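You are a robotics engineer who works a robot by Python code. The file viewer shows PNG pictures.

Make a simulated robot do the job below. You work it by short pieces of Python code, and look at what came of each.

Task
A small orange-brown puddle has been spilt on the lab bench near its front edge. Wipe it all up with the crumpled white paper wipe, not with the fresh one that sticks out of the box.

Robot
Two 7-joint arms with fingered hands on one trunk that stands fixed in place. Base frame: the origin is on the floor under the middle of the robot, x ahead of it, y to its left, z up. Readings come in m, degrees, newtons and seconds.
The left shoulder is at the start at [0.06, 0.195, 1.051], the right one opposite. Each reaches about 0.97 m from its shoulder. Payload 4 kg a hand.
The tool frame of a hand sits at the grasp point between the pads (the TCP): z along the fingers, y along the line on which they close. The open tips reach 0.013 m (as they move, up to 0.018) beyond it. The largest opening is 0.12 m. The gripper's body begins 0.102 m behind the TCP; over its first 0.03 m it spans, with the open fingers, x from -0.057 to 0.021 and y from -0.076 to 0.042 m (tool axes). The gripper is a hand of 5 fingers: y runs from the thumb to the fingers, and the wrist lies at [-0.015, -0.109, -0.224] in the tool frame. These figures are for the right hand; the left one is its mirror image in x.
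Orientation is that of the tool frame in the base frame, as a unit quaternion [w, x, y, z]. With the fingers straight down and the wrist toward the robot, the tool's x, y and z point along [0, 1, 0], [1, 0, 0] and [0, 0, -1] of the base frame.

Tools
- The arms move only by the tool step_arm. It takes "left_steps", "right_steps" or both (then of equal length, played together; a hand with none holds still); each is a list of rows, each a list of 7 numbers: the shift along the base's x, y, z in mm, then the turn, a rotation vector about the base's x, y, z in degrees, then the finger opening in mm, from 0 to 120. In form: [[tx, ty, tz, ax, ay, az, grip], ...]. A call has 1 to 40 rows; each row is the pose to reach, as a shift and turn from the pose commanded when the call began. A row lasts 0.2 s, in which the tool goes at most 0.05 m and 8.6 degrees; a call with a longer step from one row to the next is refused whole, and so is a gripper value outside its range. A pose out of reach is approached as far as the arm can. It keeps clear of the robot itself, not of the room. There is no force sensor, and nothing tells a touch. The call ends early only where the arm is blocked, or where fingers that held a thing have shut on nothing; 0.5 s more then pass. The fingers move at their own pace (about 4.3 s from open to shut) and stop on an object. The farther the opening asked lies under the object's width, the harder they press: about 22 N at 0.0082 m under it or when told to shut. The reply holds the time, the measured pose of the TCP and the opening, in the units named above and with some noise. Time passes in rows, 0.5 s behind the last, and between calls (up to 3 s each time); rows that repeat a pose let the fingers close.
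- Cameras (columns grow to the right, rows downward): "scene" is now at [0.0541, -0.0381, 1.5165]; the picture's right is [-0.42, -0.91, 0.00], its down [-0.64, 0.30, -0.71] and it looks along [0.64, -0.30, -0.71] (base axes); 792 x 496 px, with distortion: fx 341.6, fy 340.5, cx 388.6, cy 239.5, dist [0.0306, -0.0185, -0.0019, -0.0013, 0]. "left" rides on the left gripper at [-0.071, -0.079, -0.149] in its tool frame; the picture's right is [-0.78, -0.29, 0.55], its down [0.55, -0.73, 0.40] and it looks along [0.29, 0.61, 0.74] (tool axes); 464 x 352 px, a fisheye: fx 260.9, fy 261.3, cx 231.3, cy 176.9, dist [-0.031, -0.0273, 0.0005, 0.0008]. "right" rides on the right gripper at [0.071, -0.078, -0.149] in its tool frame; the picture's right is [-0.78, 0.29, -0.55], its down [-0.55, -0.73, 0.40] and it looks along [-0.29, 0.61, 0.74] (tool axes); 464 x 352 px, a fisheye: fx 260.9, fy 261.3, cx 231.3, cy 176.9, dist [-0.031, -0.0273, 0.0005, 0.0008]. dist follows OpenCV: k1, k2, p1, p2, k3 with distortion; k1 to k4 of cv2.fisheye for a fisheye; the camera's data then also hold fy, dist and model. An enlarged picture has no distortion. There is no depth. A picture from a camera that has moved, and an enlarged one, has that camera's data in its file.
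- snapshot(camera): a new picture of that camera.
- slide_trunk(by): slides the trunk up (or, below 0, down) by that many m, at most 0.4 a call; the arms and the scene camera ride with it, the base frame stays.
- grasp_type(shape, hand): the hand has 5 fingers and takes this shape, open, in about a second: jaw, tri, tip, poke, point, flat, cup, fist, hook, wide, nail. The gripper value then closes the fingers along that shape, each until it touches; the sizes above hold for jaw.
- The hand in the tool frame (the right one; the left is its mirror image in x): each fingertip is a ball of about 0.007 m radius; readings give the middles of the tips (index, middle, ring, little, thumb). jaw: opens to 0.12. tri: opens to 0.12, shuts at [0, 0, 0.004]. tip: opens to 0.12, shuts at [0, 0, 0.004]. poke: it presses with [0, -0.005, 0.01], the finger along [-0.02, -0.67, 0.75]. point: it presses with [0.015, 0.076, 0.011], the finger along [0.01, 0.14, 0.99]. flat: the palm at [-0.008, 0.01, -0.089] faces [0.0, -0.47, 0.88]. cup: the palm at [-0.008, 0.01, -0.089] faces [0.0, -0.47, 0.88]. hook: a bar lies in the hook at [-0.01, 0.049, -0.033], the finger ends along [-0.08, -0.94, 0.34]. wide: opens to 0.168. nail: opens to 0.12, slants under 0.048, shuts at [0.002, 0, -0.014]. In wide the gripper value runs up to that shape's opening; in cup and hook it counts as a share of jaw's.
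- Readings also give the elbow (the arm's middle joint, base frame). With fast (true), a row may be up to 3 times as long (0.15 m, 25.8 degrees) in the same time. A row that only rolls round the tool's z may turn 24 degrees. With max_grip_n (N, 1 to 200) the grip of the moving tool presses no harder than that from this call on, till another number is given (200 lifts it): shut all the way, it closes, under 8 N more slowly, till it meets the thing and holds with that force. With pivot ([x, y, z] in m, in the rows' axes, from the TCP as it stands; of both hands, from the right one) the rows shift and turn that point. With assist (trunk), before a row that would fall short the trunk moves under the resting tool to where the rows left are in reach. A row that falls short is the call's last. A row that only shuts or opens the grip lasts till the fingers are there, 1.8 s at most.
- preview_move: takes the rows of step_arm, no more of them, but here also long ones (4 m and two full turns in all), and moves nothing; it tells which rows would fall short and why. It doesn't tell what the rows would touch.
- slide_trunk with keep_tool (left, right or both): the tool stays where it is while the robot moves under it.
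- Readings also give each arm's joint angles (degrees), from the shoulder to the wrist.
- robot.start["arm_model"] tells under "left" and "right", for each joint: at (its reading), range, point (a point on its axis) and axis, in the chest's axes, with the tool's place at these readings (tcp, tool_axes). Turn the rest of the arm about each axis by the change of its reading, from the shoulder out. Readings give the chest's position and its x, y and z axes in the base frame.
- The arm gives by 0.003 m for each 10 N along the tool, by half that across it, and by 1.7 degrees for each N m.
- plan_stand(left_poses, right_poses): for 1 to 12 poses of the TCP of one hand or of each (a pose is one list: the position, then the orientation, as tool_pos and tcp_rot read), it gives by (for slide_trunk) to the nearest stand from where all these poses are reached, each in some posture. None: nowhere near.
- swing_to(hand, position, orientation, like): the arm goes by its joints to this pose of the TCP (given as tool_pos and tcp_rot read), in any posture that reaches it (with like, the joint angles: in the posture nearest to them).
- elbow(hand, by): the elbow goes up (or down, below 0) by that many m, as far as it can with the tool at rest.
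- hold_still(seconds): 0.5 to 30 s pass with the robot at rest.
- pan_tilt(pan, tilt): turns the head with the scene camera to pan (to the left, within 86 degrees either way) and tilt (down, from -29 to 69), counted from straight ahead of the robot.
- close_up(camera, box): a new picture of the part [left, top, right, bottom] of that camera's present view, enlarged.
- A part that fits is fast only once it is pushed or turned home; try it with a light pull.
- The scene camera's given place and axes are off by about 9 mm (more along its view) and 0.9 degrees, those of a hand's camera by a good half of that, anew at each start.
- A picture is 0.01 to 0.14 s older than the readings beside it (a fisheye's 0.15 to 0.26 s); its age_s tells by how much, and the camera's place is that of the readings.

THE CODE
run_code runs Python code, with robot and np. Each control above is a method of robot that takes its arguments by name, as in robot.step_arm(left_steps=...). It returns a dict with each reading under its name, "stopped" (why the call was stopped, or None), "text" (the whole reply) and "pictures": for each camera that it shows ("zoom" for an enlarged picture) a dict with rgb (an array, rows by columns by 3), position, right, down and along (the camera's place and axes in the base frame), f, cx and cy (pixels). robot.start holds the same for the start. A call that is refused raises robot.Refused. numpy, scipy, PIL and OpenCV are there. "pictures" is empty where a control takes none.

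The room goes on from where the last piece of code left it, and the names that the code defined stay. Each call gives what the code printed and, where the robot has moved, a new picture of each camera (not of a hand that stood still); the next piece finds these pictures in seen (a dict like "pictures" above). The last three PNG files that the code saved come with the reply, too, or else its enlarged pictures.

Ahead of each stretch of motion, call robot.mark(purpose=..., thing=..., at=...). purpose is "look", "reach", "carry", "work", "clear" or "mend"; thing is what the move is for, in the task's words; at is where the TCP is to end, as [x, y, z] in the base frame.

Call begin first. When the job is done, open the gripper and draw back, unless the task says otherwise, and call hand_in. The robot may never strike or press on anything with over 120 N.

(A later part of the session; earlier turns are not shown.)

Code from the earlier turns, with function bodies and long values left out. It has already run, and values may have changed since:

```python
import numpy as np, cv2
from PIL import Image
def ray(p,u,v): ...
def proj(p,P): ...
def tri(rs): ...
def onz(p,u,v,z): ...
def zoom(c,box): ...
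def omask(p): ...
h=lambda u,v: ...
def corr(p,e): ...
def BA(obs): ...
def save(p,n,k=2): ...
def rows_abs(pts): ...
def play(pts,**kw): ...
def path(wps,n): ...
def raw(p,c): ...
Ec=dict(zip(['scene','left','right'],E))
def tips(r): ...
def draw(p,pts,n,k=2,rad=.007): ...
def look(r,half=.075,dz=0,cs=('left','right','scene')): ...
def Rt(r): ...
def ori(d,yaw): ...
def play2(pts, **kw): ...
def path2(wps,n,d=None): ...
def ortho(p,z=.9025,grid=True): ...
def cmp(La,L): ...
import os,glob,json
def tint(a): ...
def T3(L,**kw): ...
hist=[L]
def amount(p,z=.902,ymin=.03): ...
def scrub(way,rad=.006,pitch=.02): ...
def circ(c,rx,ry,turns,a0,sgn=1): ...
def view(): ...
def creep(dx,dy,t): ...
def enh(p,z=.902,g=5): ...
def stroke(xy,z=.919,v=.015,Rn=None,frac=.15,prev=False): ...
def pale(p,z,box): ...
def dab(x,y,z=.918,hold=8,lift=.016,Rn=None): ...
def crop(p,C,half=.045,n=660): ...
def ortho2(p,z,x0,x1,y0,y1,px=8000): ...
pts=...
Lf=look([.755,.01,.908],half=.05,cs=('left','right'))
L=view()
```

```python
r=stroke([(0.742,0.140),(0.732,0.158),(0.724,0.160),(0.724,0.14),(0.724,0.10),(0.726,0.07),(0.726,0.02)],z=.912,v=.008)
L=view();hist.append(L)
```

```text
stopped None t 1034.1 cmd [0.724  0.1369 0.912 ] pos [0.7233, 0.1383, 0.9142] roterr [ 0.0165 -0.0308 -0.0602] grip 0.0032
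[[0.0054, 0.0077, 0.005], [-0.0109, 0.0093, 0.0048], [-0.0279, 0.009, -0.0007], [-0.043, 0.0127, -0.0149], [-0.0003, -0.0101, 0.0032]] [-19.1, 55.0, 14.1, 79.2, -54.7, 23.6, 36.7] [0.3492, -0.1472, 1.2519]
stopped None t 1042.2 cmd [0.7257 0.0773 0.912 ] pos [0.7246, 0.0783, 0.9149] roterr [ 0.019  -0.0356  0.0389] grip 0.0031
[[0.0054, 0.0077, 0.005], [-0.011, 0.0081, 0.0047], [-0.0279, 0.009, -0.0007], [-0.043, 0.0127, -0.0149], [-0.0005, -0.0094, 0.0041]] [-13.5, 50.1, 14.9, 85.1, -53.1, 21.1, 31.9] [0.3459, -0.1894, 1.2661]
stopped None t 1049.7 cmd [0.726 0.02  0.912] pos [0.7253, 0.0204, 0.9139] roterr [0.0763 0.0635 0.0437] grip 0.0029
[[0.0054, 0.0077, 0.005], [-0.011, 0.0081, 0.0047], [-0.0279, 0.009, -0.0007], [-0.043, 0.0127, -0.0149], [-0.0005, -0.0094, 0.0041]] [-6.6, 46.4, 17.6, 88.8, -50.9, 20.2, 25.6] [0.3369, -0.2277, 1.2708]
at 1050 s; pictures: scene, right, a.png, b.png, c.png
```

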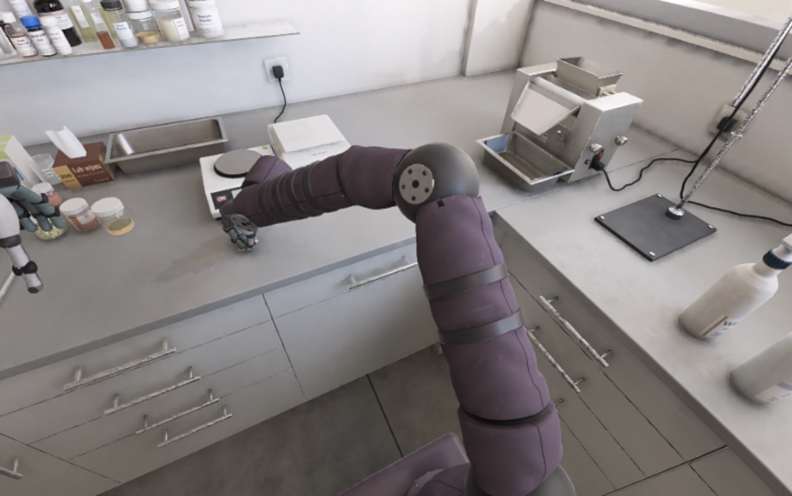

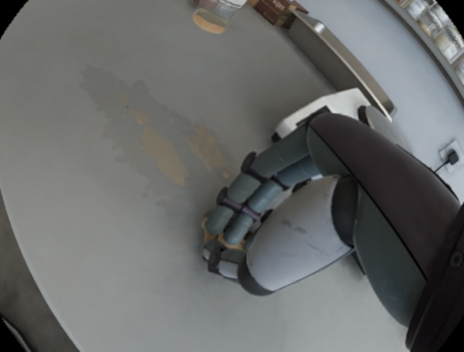

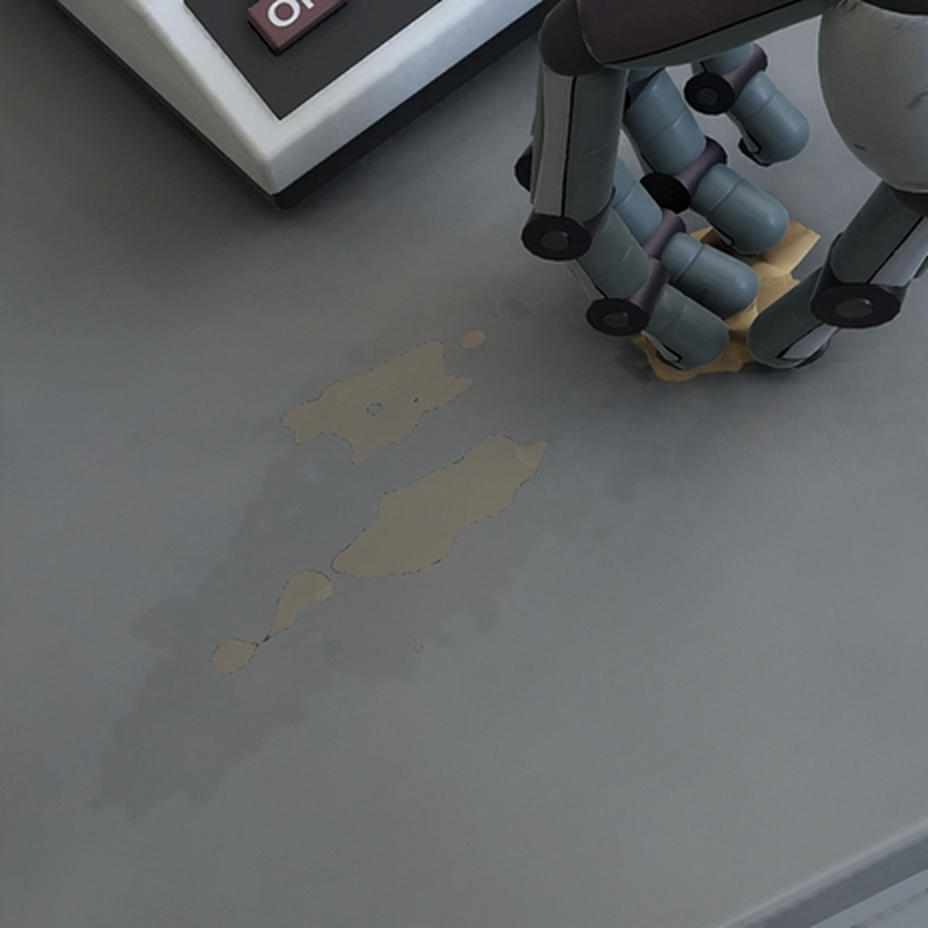

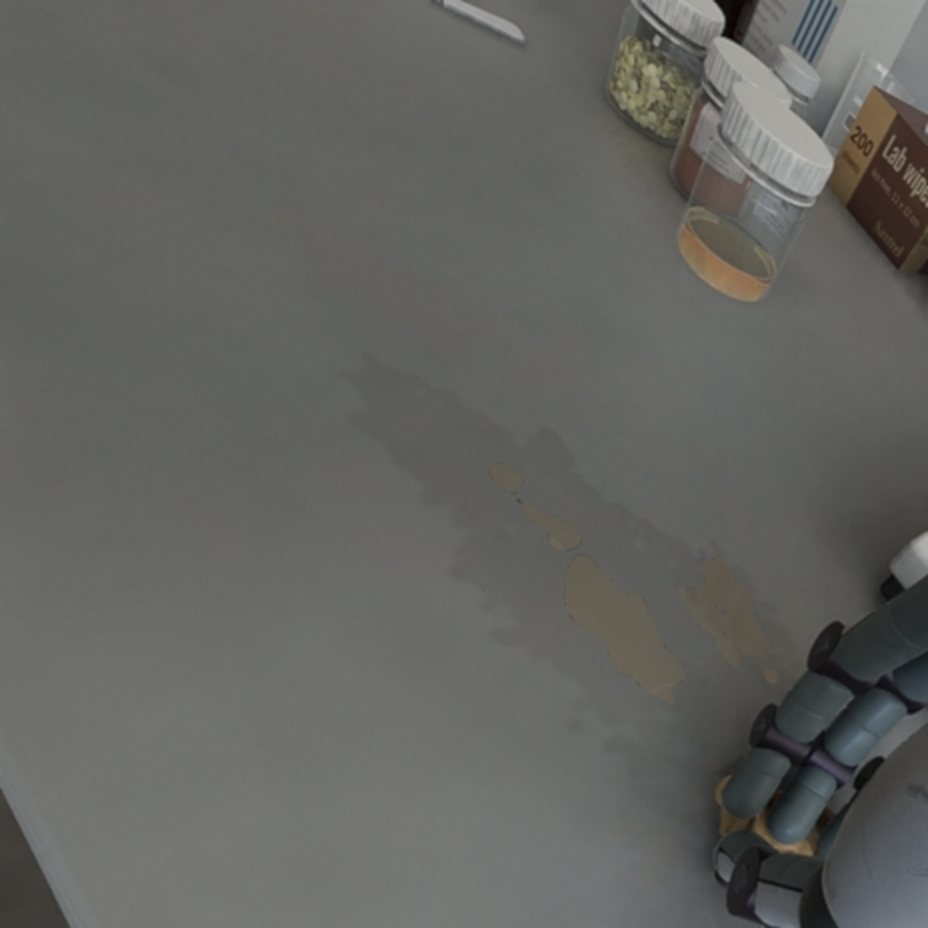

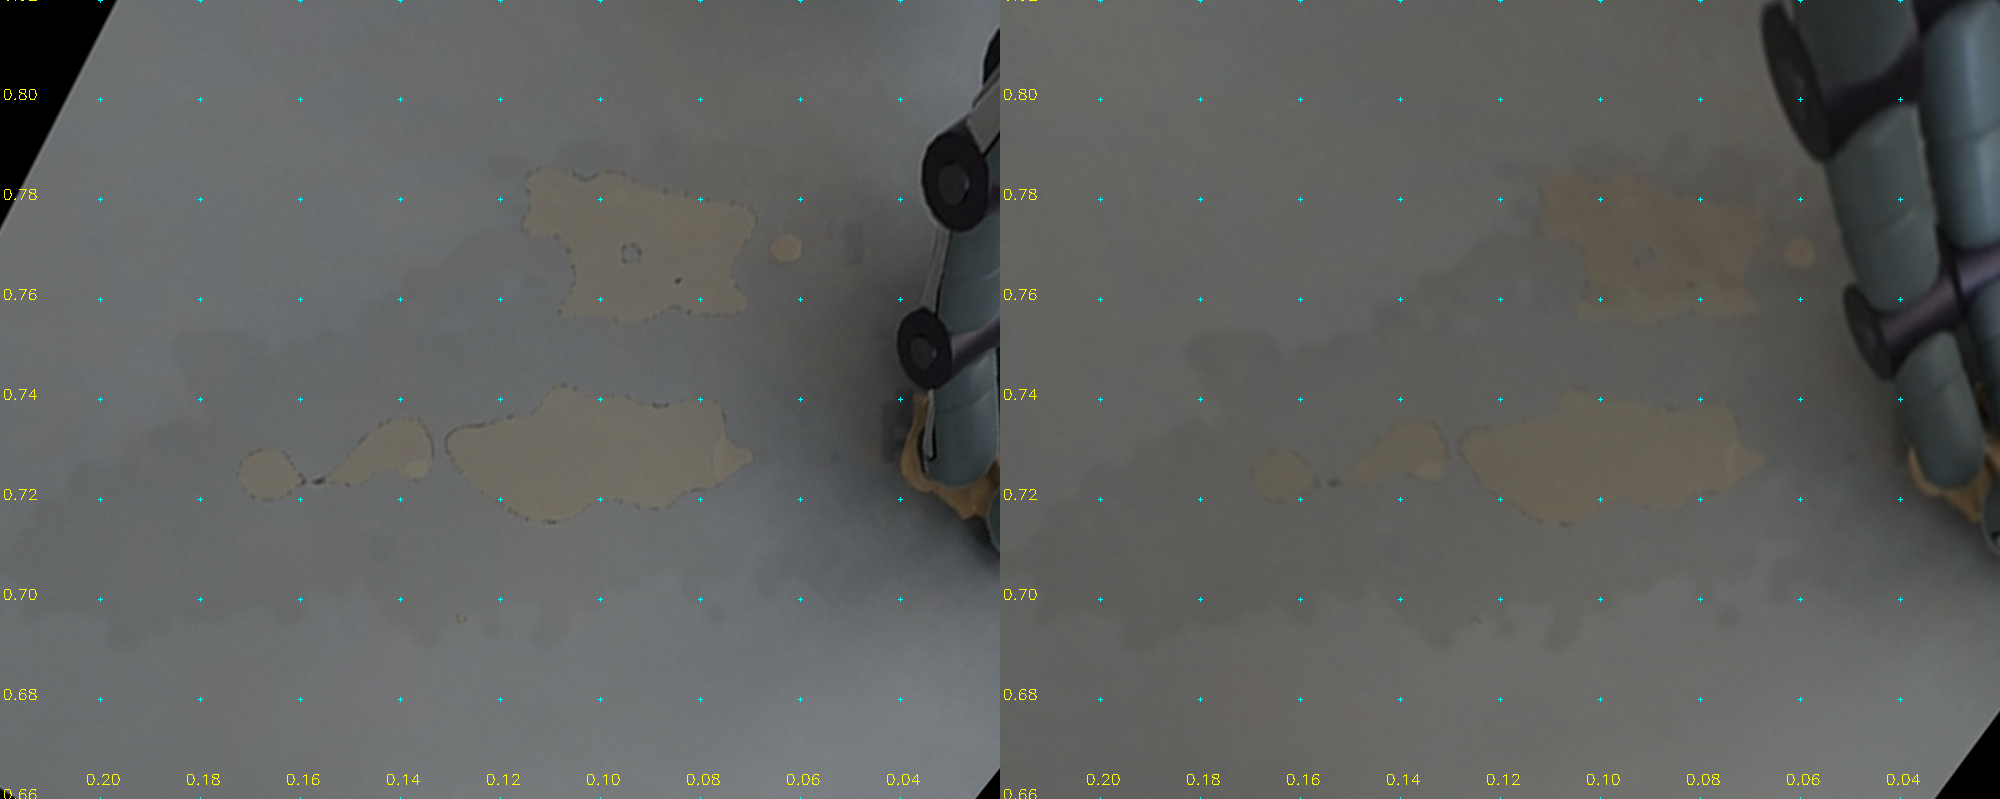

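```python
loop=[(0.724,0.07),(0.722,0.12),(0.722,0.165),(0.732,0.175),(0.748,0.145),(0.765,0.11),(0.765,0.07),(0.750,0.045)]
loop2=[(0.733,0.06),(0.731,0.12),(0.729,0.165),(0.736,0.17),(0.746,0.14),(0.757,0.11),(0.757,0.07),(0.745,0.02)]
r=stroke(loop+loop2,z=.9132,v=.085)
L=view();hist.append(L)
```

```text
stopped None t 1057.4 cmd [0.745  0.02   0.9132] pos [0.7429, 0.0209, 0.9142] roterr [0.0763 0.0635 0.0437] grip 0.003
[[0.006, 0.008, 0.0049], [-0.0113, 0.0088, 0.0049], [-0.0279, 0.009, -0.0007], [-0.043, 0.0127, -0.0149], [0.0004, -0.01, 0.0039]] [-5.6, 49.1, 19.7, 83.6, -49.1, 23.1, 21.8] [0.3441, -0.2278, 1.2544]
at 1057 s; pictures: scene, right, a.png, b.png, c.png
```

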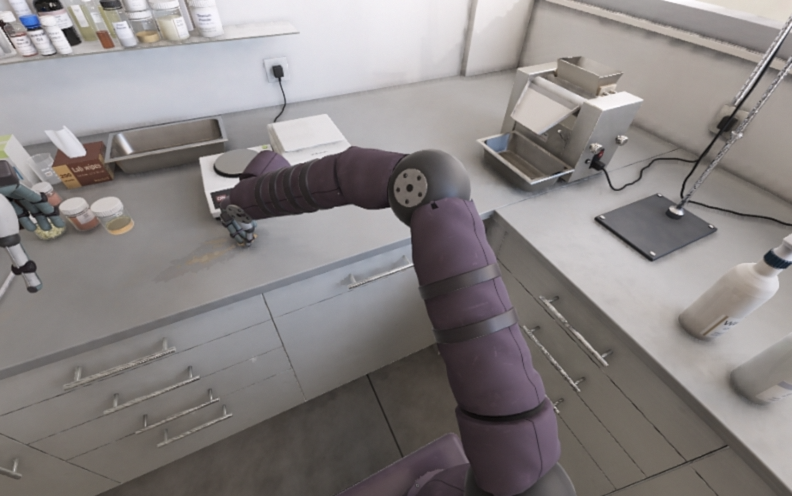

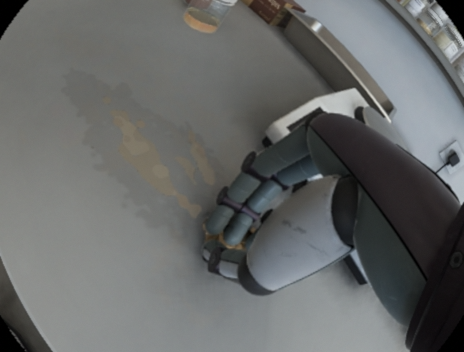

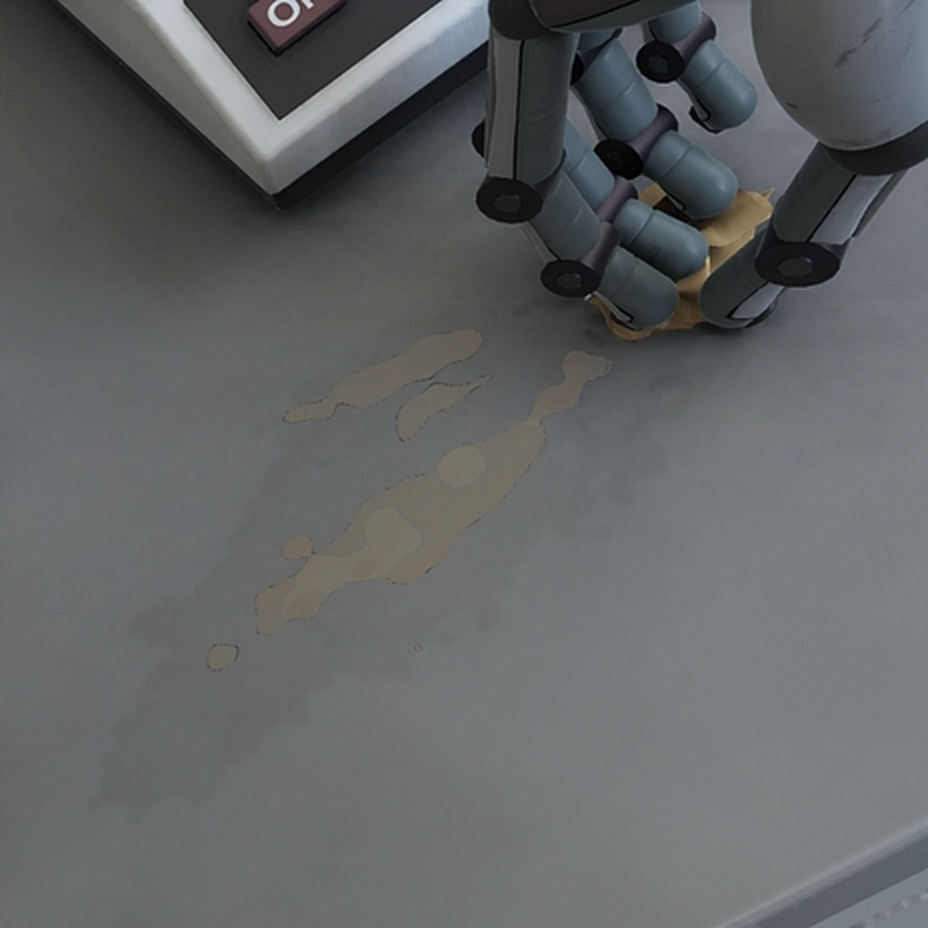

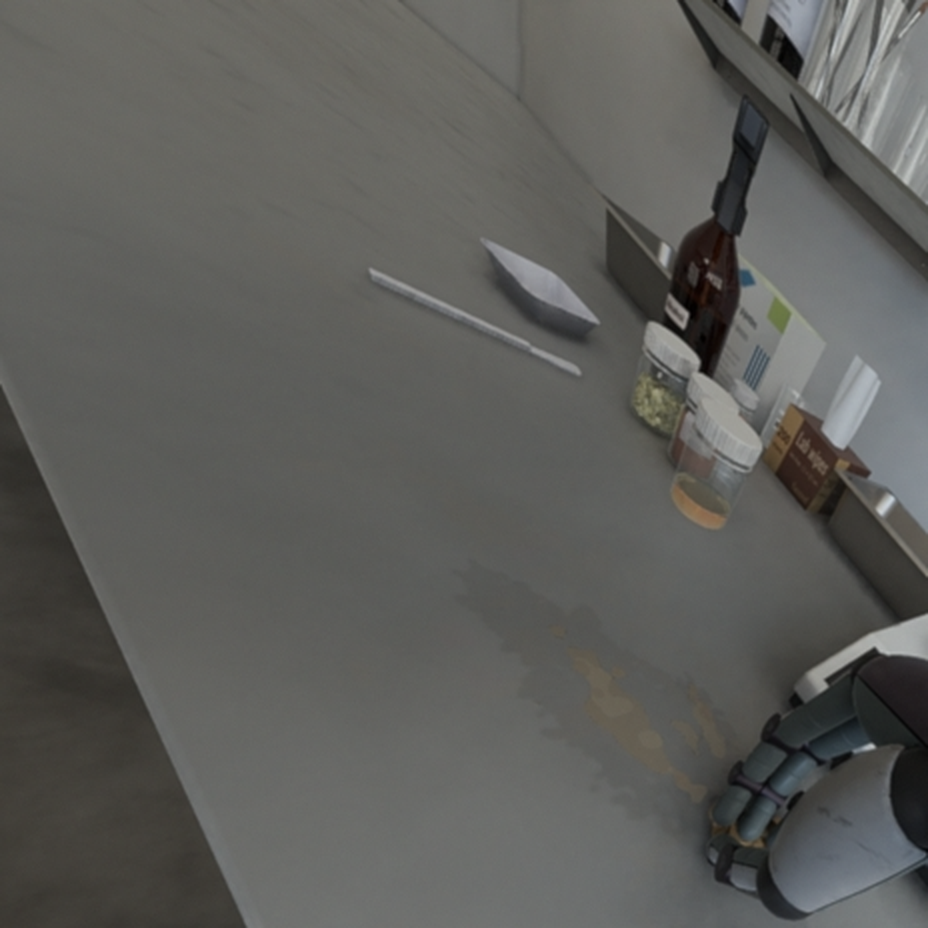

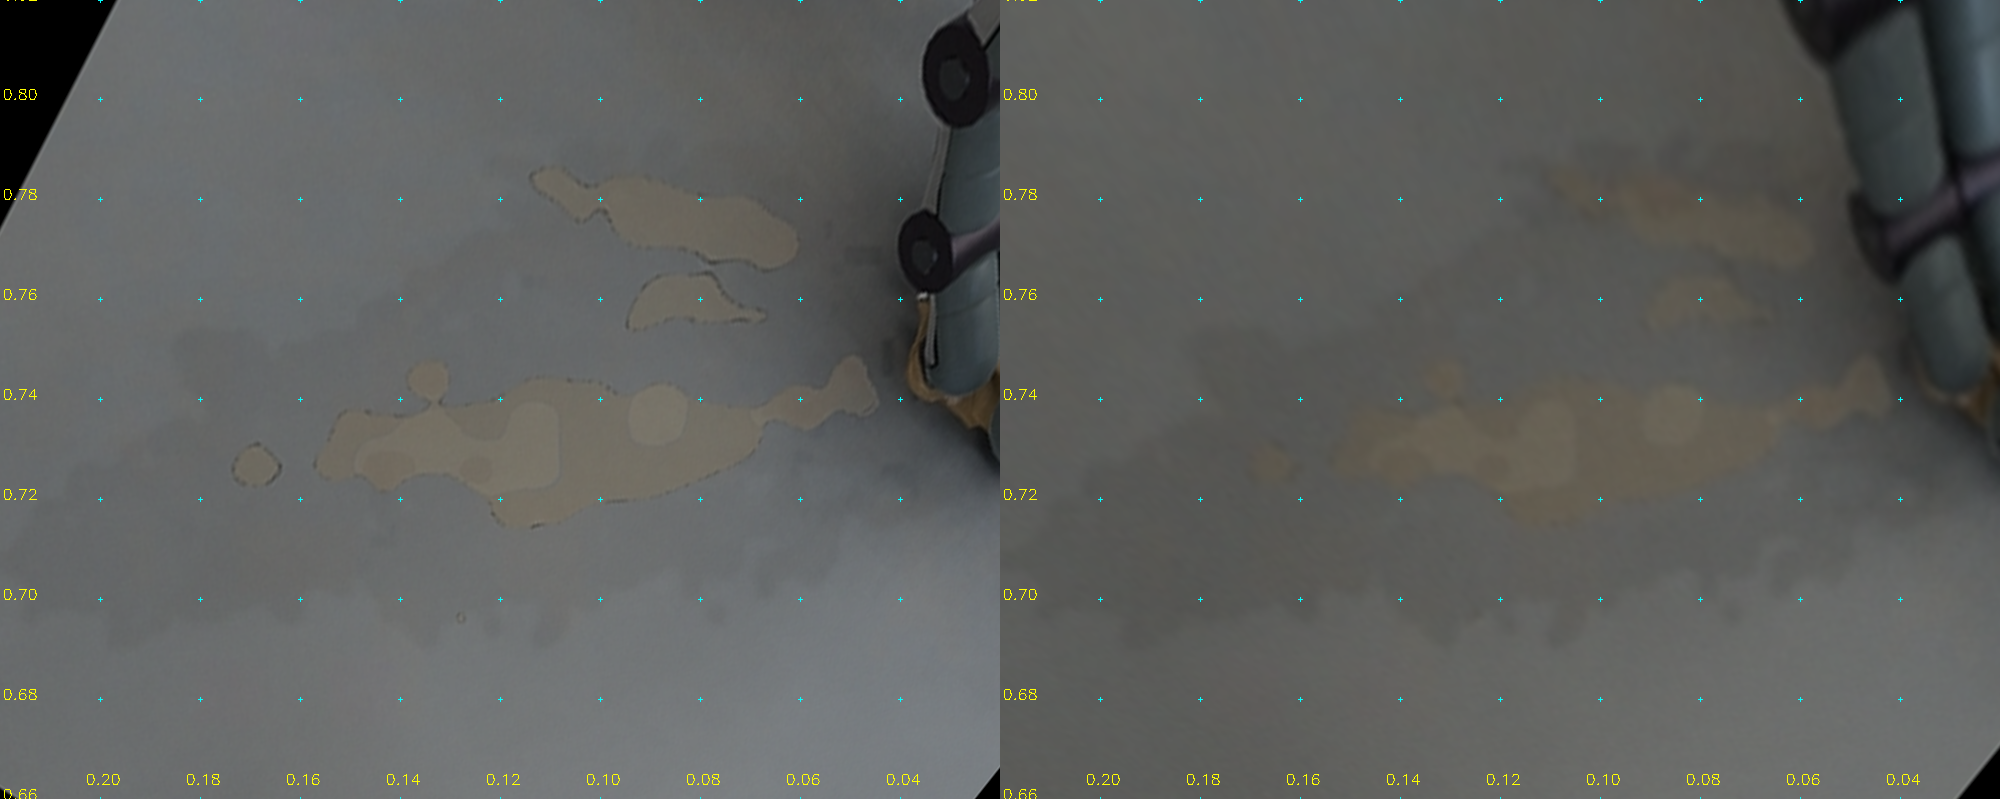

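```python
r=stroke([(0.728,0.035),(0.714,0.06),(0.711,0.10),(0.711,0.17),(0.706,0.19),(0.701,0.18),(0.700,0.14),(0.700,0.08),(0.705,0.03)],z=.9132,v=.008)
L=view();hist.append(L)
```

```text
stopped None t 1065.1 cmd [0.7133 0.0651 0.9132] pos [0.712, 0.066, 0.9147] roterr [-0.0254  0.1255 -0.0529] grip 0.0026
[[0.006, 0.008, 0.0049], [-0.0113, 0.0079, 0.0045], [-0.0279, 0.009, -0.0007], [-0.043, 0.0127, -0.0149], [-0.0003, -0.0085, 0.0044]] [-13.5, 47.4, 13.3, 89.2, -52.9, 19.1, 32.6] [0.3309, -0.1965, 1.2766]
stopped None t 1072.6 cmd [0.711  0.1228 0.9132] pos [0.7099, 0.1221, 0.9137] roterr [ 0.0165 -0.0308 -0.0602] grip 0.0025
[[0.006, 0.008, 0.0049], [-0.0105, 0.009, 0.0046], [-0.0279, 0.009, -0.0007], [-0.043, 0.0127, -0.0149], [-0.0003, -0.0085, 0.0044]] [-20.3, 51.5, 10.6, 84.6, -53.4, 20.4, 37.5] [0.3368, -0.157, 1.2698]
stopped None t 1080.6 cmd [0.7098 0.1804 0.9132] pos [0.7092, 0.1798, 0.9134] roterr [-0.0254  0.1255 -0.0529] grip 0.0024
[[0.006, 0.008, 0.0049], [-0.0109, 0.0082, 0.005], [-0.0279, 0.009, -0.0007], [-0.043, 0.0127, -0.0149], [-0.0003, -0.0095, 0.0037]] [-25.4, 57.0, 10.5, 77.2, -53.2, 23.7, 40.1] [0.3454, -0.1193, 1.2506]
stopped None t 1088.2 cmd [0.7    0.1444 0.9132] pos [0.698, 0.1425, 0.9137] roterr [ 0.0318  0.2246 -0.0481] grip 0.0041
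[[0.006, 0.008, 0.0049], [-0.0102, 0.0095, 0.0039], [-0.0279, 0.009, -0.0007], [-0.043, 0.0127, -0.0149], [0.0001, -0.0094, 0.0038]] [-24.3, 51.9, 7.7, 84.9, -52.9, 19.5, 40.3] [0.3318, -0.1372, 1.2731]
stopped None t 1095.8 cmd [0.7    0.0866 0.9132] pos [0.6982, 0.0854, 0.9129] roterr [-0.0254  0.1255 -0.0529] grip 0.0035
[[0.006, 0.008, 0.0049], [-0.0114, 0.0091, 0.005], [-0.0279, 0.009, -0.0007], [-0.043, 0.0127, -0.0149], [0.0001, -0.0094, 0.0038]] [-18.1, 46.9, 9.5, 91.3, -54.0, 17.2, 37.3] [0.3269, -0.1781, 1.2865]
stopped None t 1103.4 cmd [0.705  0.03   0.9132] pos [0.7041, 0.03, 0.9149] roterr [ 0.0737  0.0683 -0.0555] grip 0.003
[[0.006, 0.008, 0.0049], [-0.0114, 0.0091, 0.005], [-0.0279, 0.009, -0.0007], [-0.043, 0.0127, -0.0149], [0.0001, -0.0094, 0.0038]] [-10.4, 43.6, 13.3, 93.9, -51.9, 17.0, 30.1] [0.3247, -0.2183, 1.2866]
at 1103 s; pictures: scene, right, a.png, b.png, c.png
```

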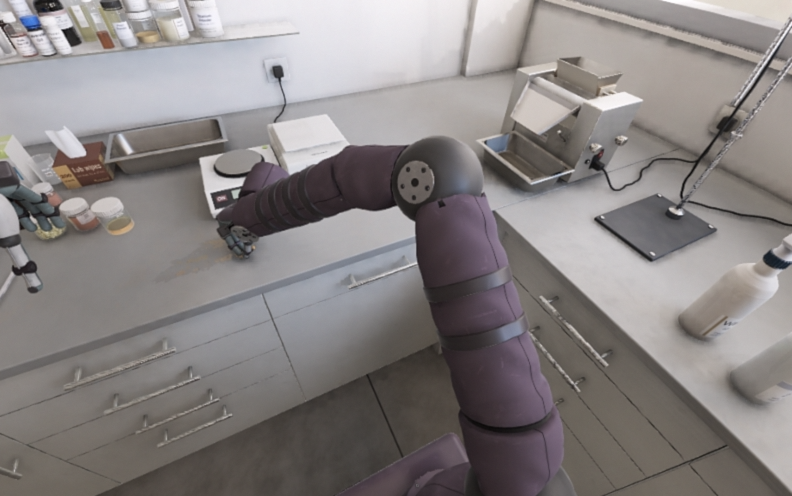

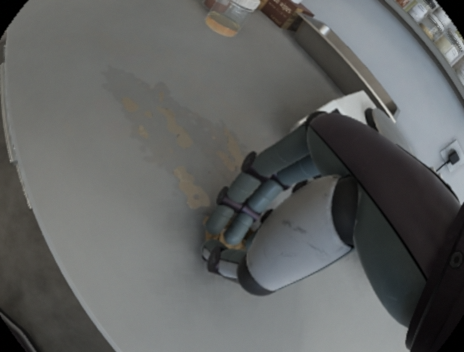

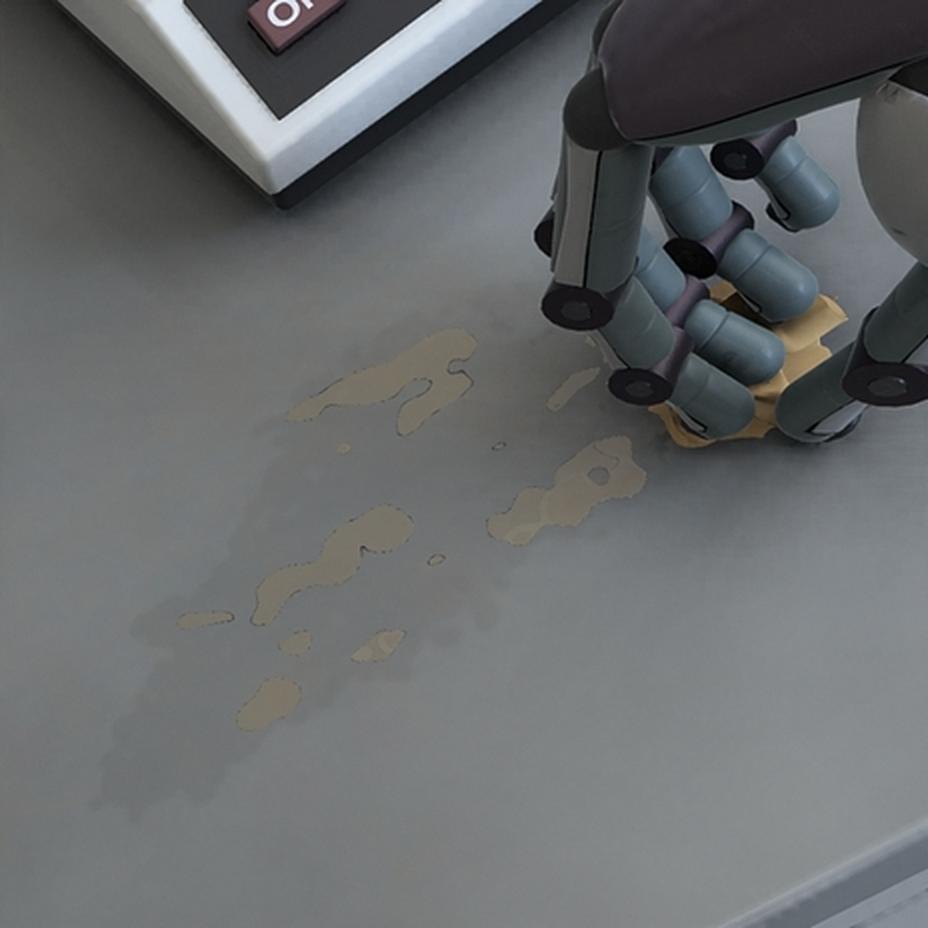

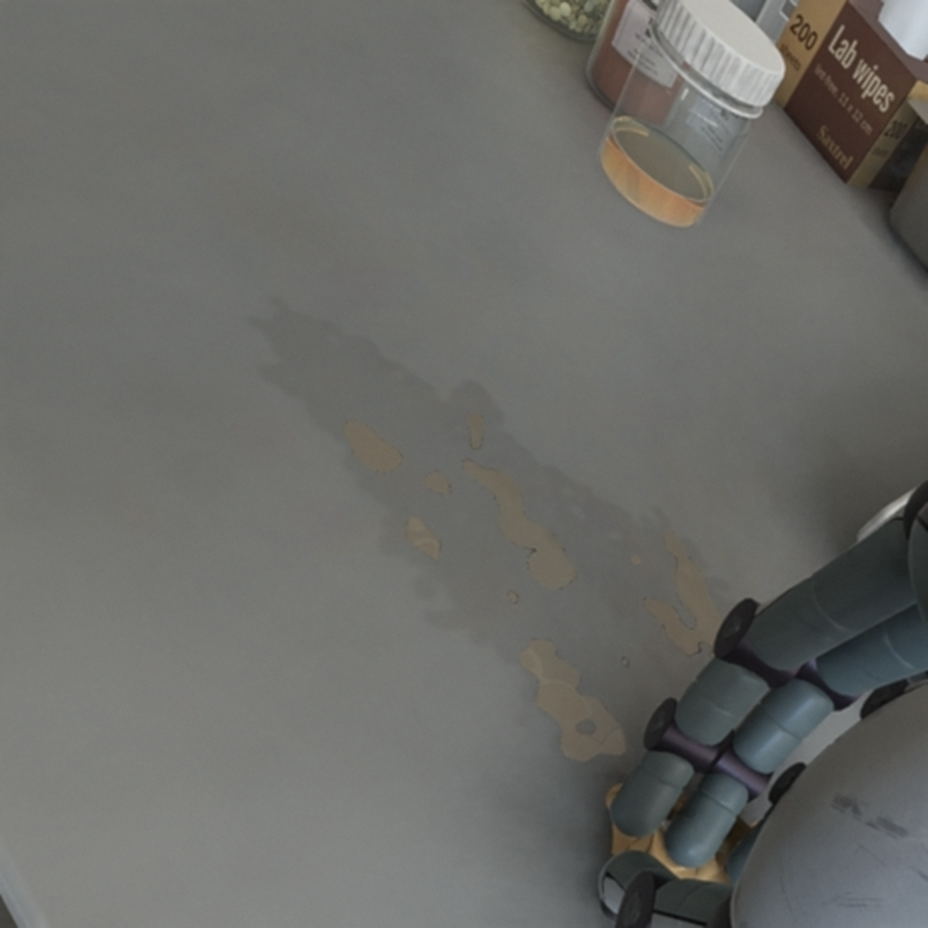

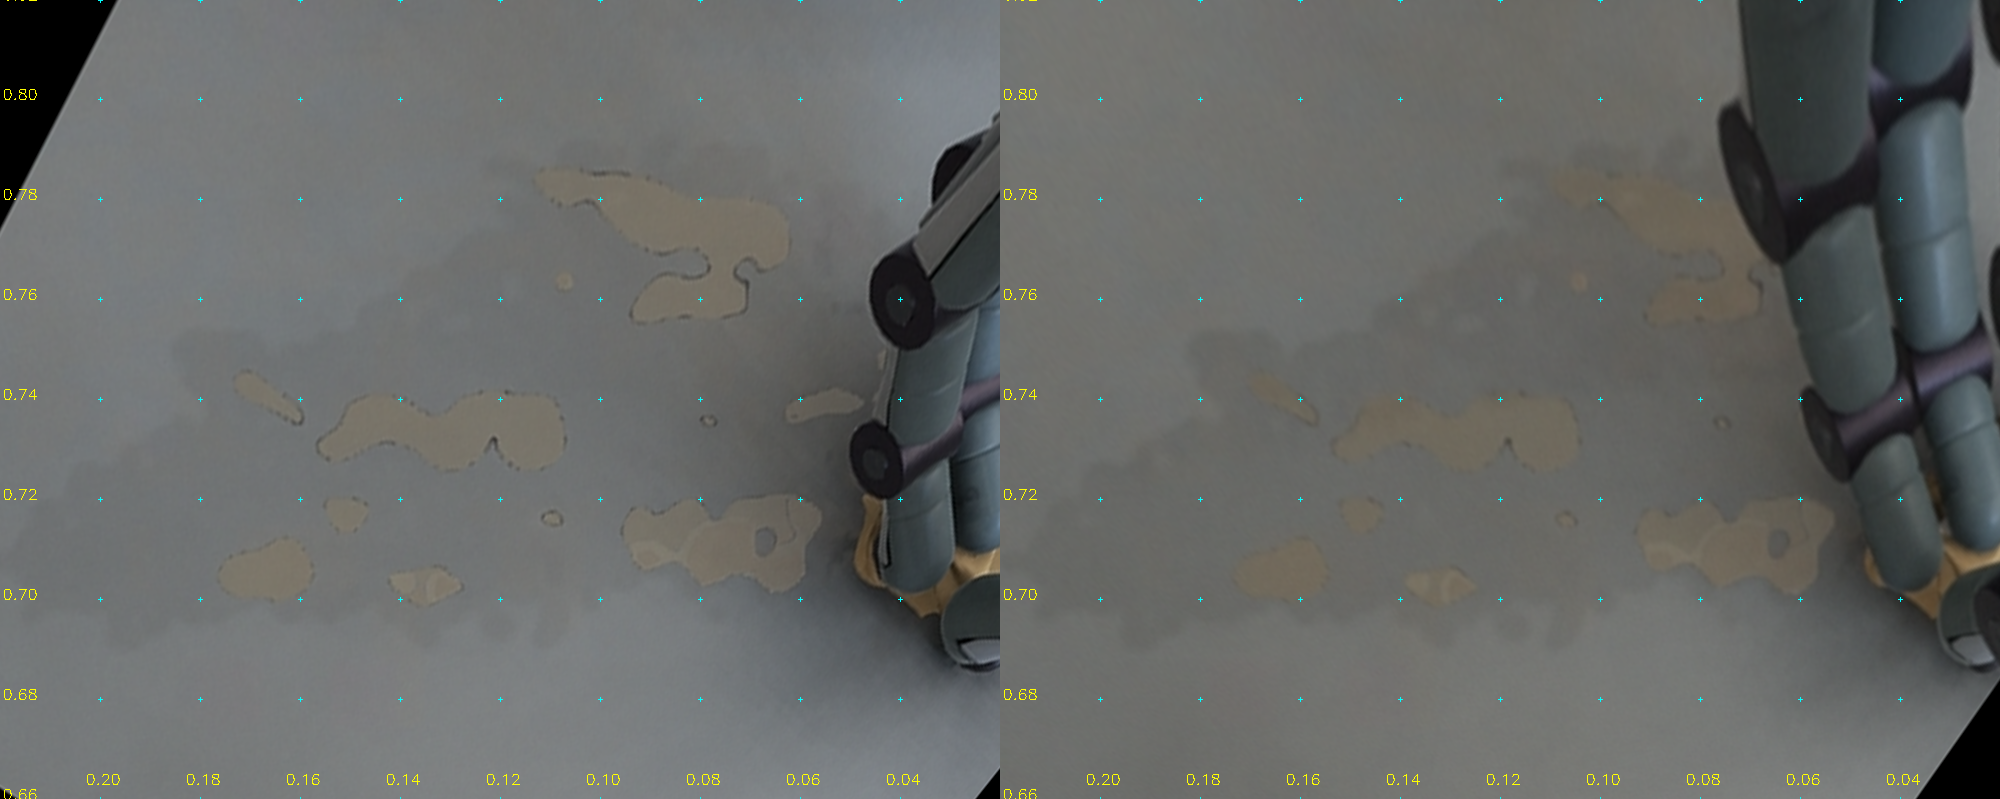

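```python
js=sorted(glob.glob('pics/*_zoom.json'))
print(json.load(open(js[0])))
def loadp(j):
    d=json.load(open(j));d['rgb']=np.array(Image.open(j[:-5]+'.png').convert('RGB'))
    for k in ('position','right','down','along'): d[k]=np.array(d[k])
    return d
pl0=np.array(hist[0]['left']['position'])
sel=[]
for j in js:
    d=json.load(open(j))
    if np.linalg.norm(np.array(d['position'])-pl0)<.02: sel.append(j)
print([s[5:8] for s in sel])
ims=[]
for j in sel[:16]:
    a=ortho(corr(loadp(j),Ec['left']),.902)
    ims.append(cv2.putText(cv2.resize(a,(500,400),interpolation=cv2.INTER_AREA),j[5:8],(200,30),0,1,(255,0,0),2))
save(np.vstack([np.hstack(ims[i:i+4]) for i in range(0,16,4)]),'a',1)
```

```text
{'position': [0.0541, -0.0381, 1.5165], 'right': [-0.4209, -0.9071, 0.0005], 'down': [-0.6415, 0.2972, -0.7072], 'along': [0.6414, -0.298, -0.707], 'f': 2426.9, 'cx': 810.7, 'cy': 423.2, 'age_s': 0.04}
['005', '007', '009', '013', '021', '026', '034', '041', '052', '060', '067', '072', '078', '084', '091', '097', '101', '110', '116', '120', '126', '132', '135', '142', '147', '153', '163', '169', '176', '186', '197', '205', '216', '227', '237', '252', '270', '278', '285', '297', '305', '315', '321', '326', '333', '342', '355', '363', '368', '376', '381', '386', '391', '396', '401', '407', '415', '420', '425', '430', '439', '444', '450', '457', '463', '471', '479', '485', '492', '499', '507', '517', '523', '534']
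at 1103 s; pictures: a.png
```

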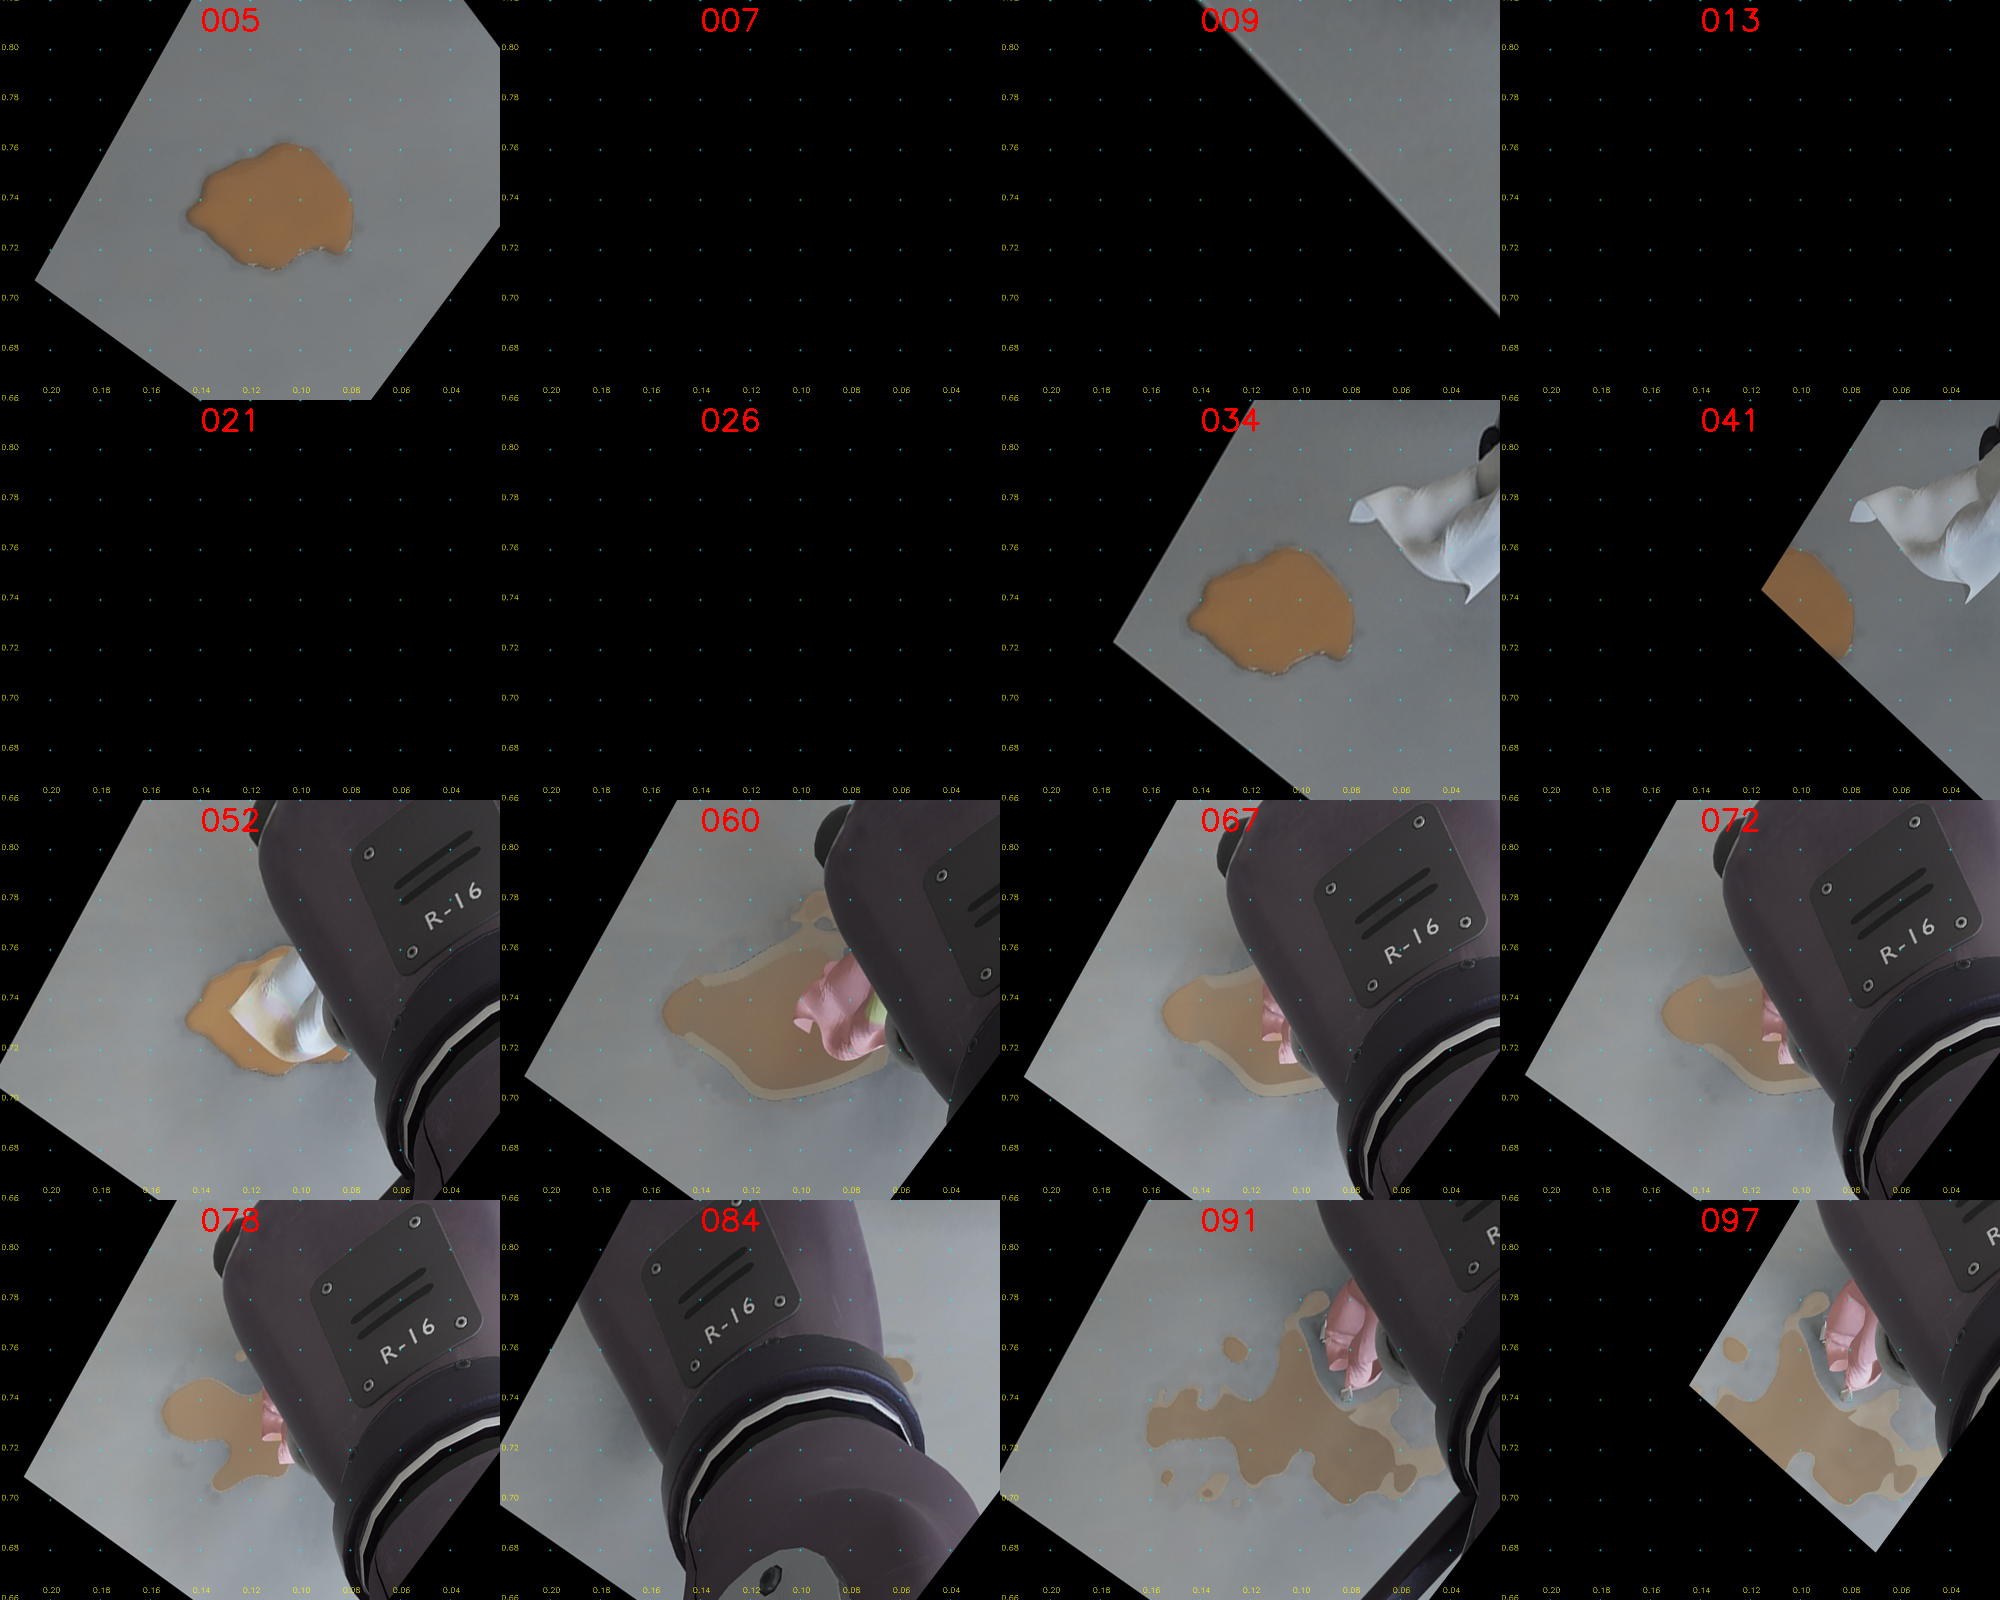

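```python
r=stroke([(0.690,0.026),(0.672,0.036),(0.672,0.058)],z=.9132,v=.03)
r=stroke([(0.71,0.076),(0.748,0.088)],z=.9130,v=.007)
L1=view()
r=stroke([(0.735,0.072),(0.735,0.015)],z=.9132,v=.03)
L=view();hist.append(L)
save(np.hstack([ortho(L1['left'],.902),ortho(L1['right'],.901)]),'b',1)
```

```text
stopped None t 1105.7 cmd [0.672  0.058  0.9132] pos [0.669, 0.0593, 0.9139] roterr [-0.0254  0.1255 -0.0529] grip 0.0035
[[0.006, 0.008, 0.0049], [-0.0107, 0.0087, 0.0039], [-0.0279, 0.009, -0.0007], [-0.043, 0.0127, -0.0149], [0.0001, -0.0094, 0.0038]] [-20.7, 41.0, 3.6, 100.5, -53.0, 11.6, 38.5] [0.3021, -0.1875, 1.3118]
stopped None t 1112.3 cmd [0.7096 0.0759 0.913 ] pos [0.7073, 0.0777, 0.9127] roterr [-0.0254  0.1255 -0.0529] grip 0.0026
[[0.006, 0.008, 0.0049], [-0.0125, 0.0083, 0.005], [-0.0279, 0.009, -0.0007], [-0.043, 0.0127, -0.0149], [0.0001, -0.0094, 0.0038]] [-16.6, 47.4, 10.6, 89.5, -51.5, 18.1, 33.4] [0.3324, -0.1871, 1.28]
stopped None t 1118.7 cmd [0.748 0.088 0.913] pos [0.7465, 0.0882, 0.9142] roterr [ 0.0737  0.0683 -0.0555] grip 0.0033
[[0.006, 0.008, 0.0049], [-0.0115, 0.0087, 0.0048], [-0.0279, 0.009, -0.0007], [-0.043, 0.0127, -0.0149], [0.0001, -0.0104, 0.0037]] [-12.6, 54.6, 18.0, 77.2, -51.7, 25.3, 27.9] [0.3587, -0.1839, 1.2447]
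stopped None t 1121.9 cmd [0.735  0.015  0.9132] pos [0.7332, 0.0158, 0.9144] roterr [ 0.0737  0.0683 -0.0555] grip 0.0034
[[0.006, 0.008, 0.0049], [-0.0102, 0.0091, 0.0044], [-0.0279, 0.009, -0.0007], [-0.043, 0.0127, -0.0149], [0.0001, -0.0089, 0.0038]] [-5.6, 47.3, 18.8, 86.5, -49.3, 21.8, 22.8] [0.3381, -0.2317, 1.2664]
at 1122 s; pictures: scene, right, a.png, c.png, b.png
```

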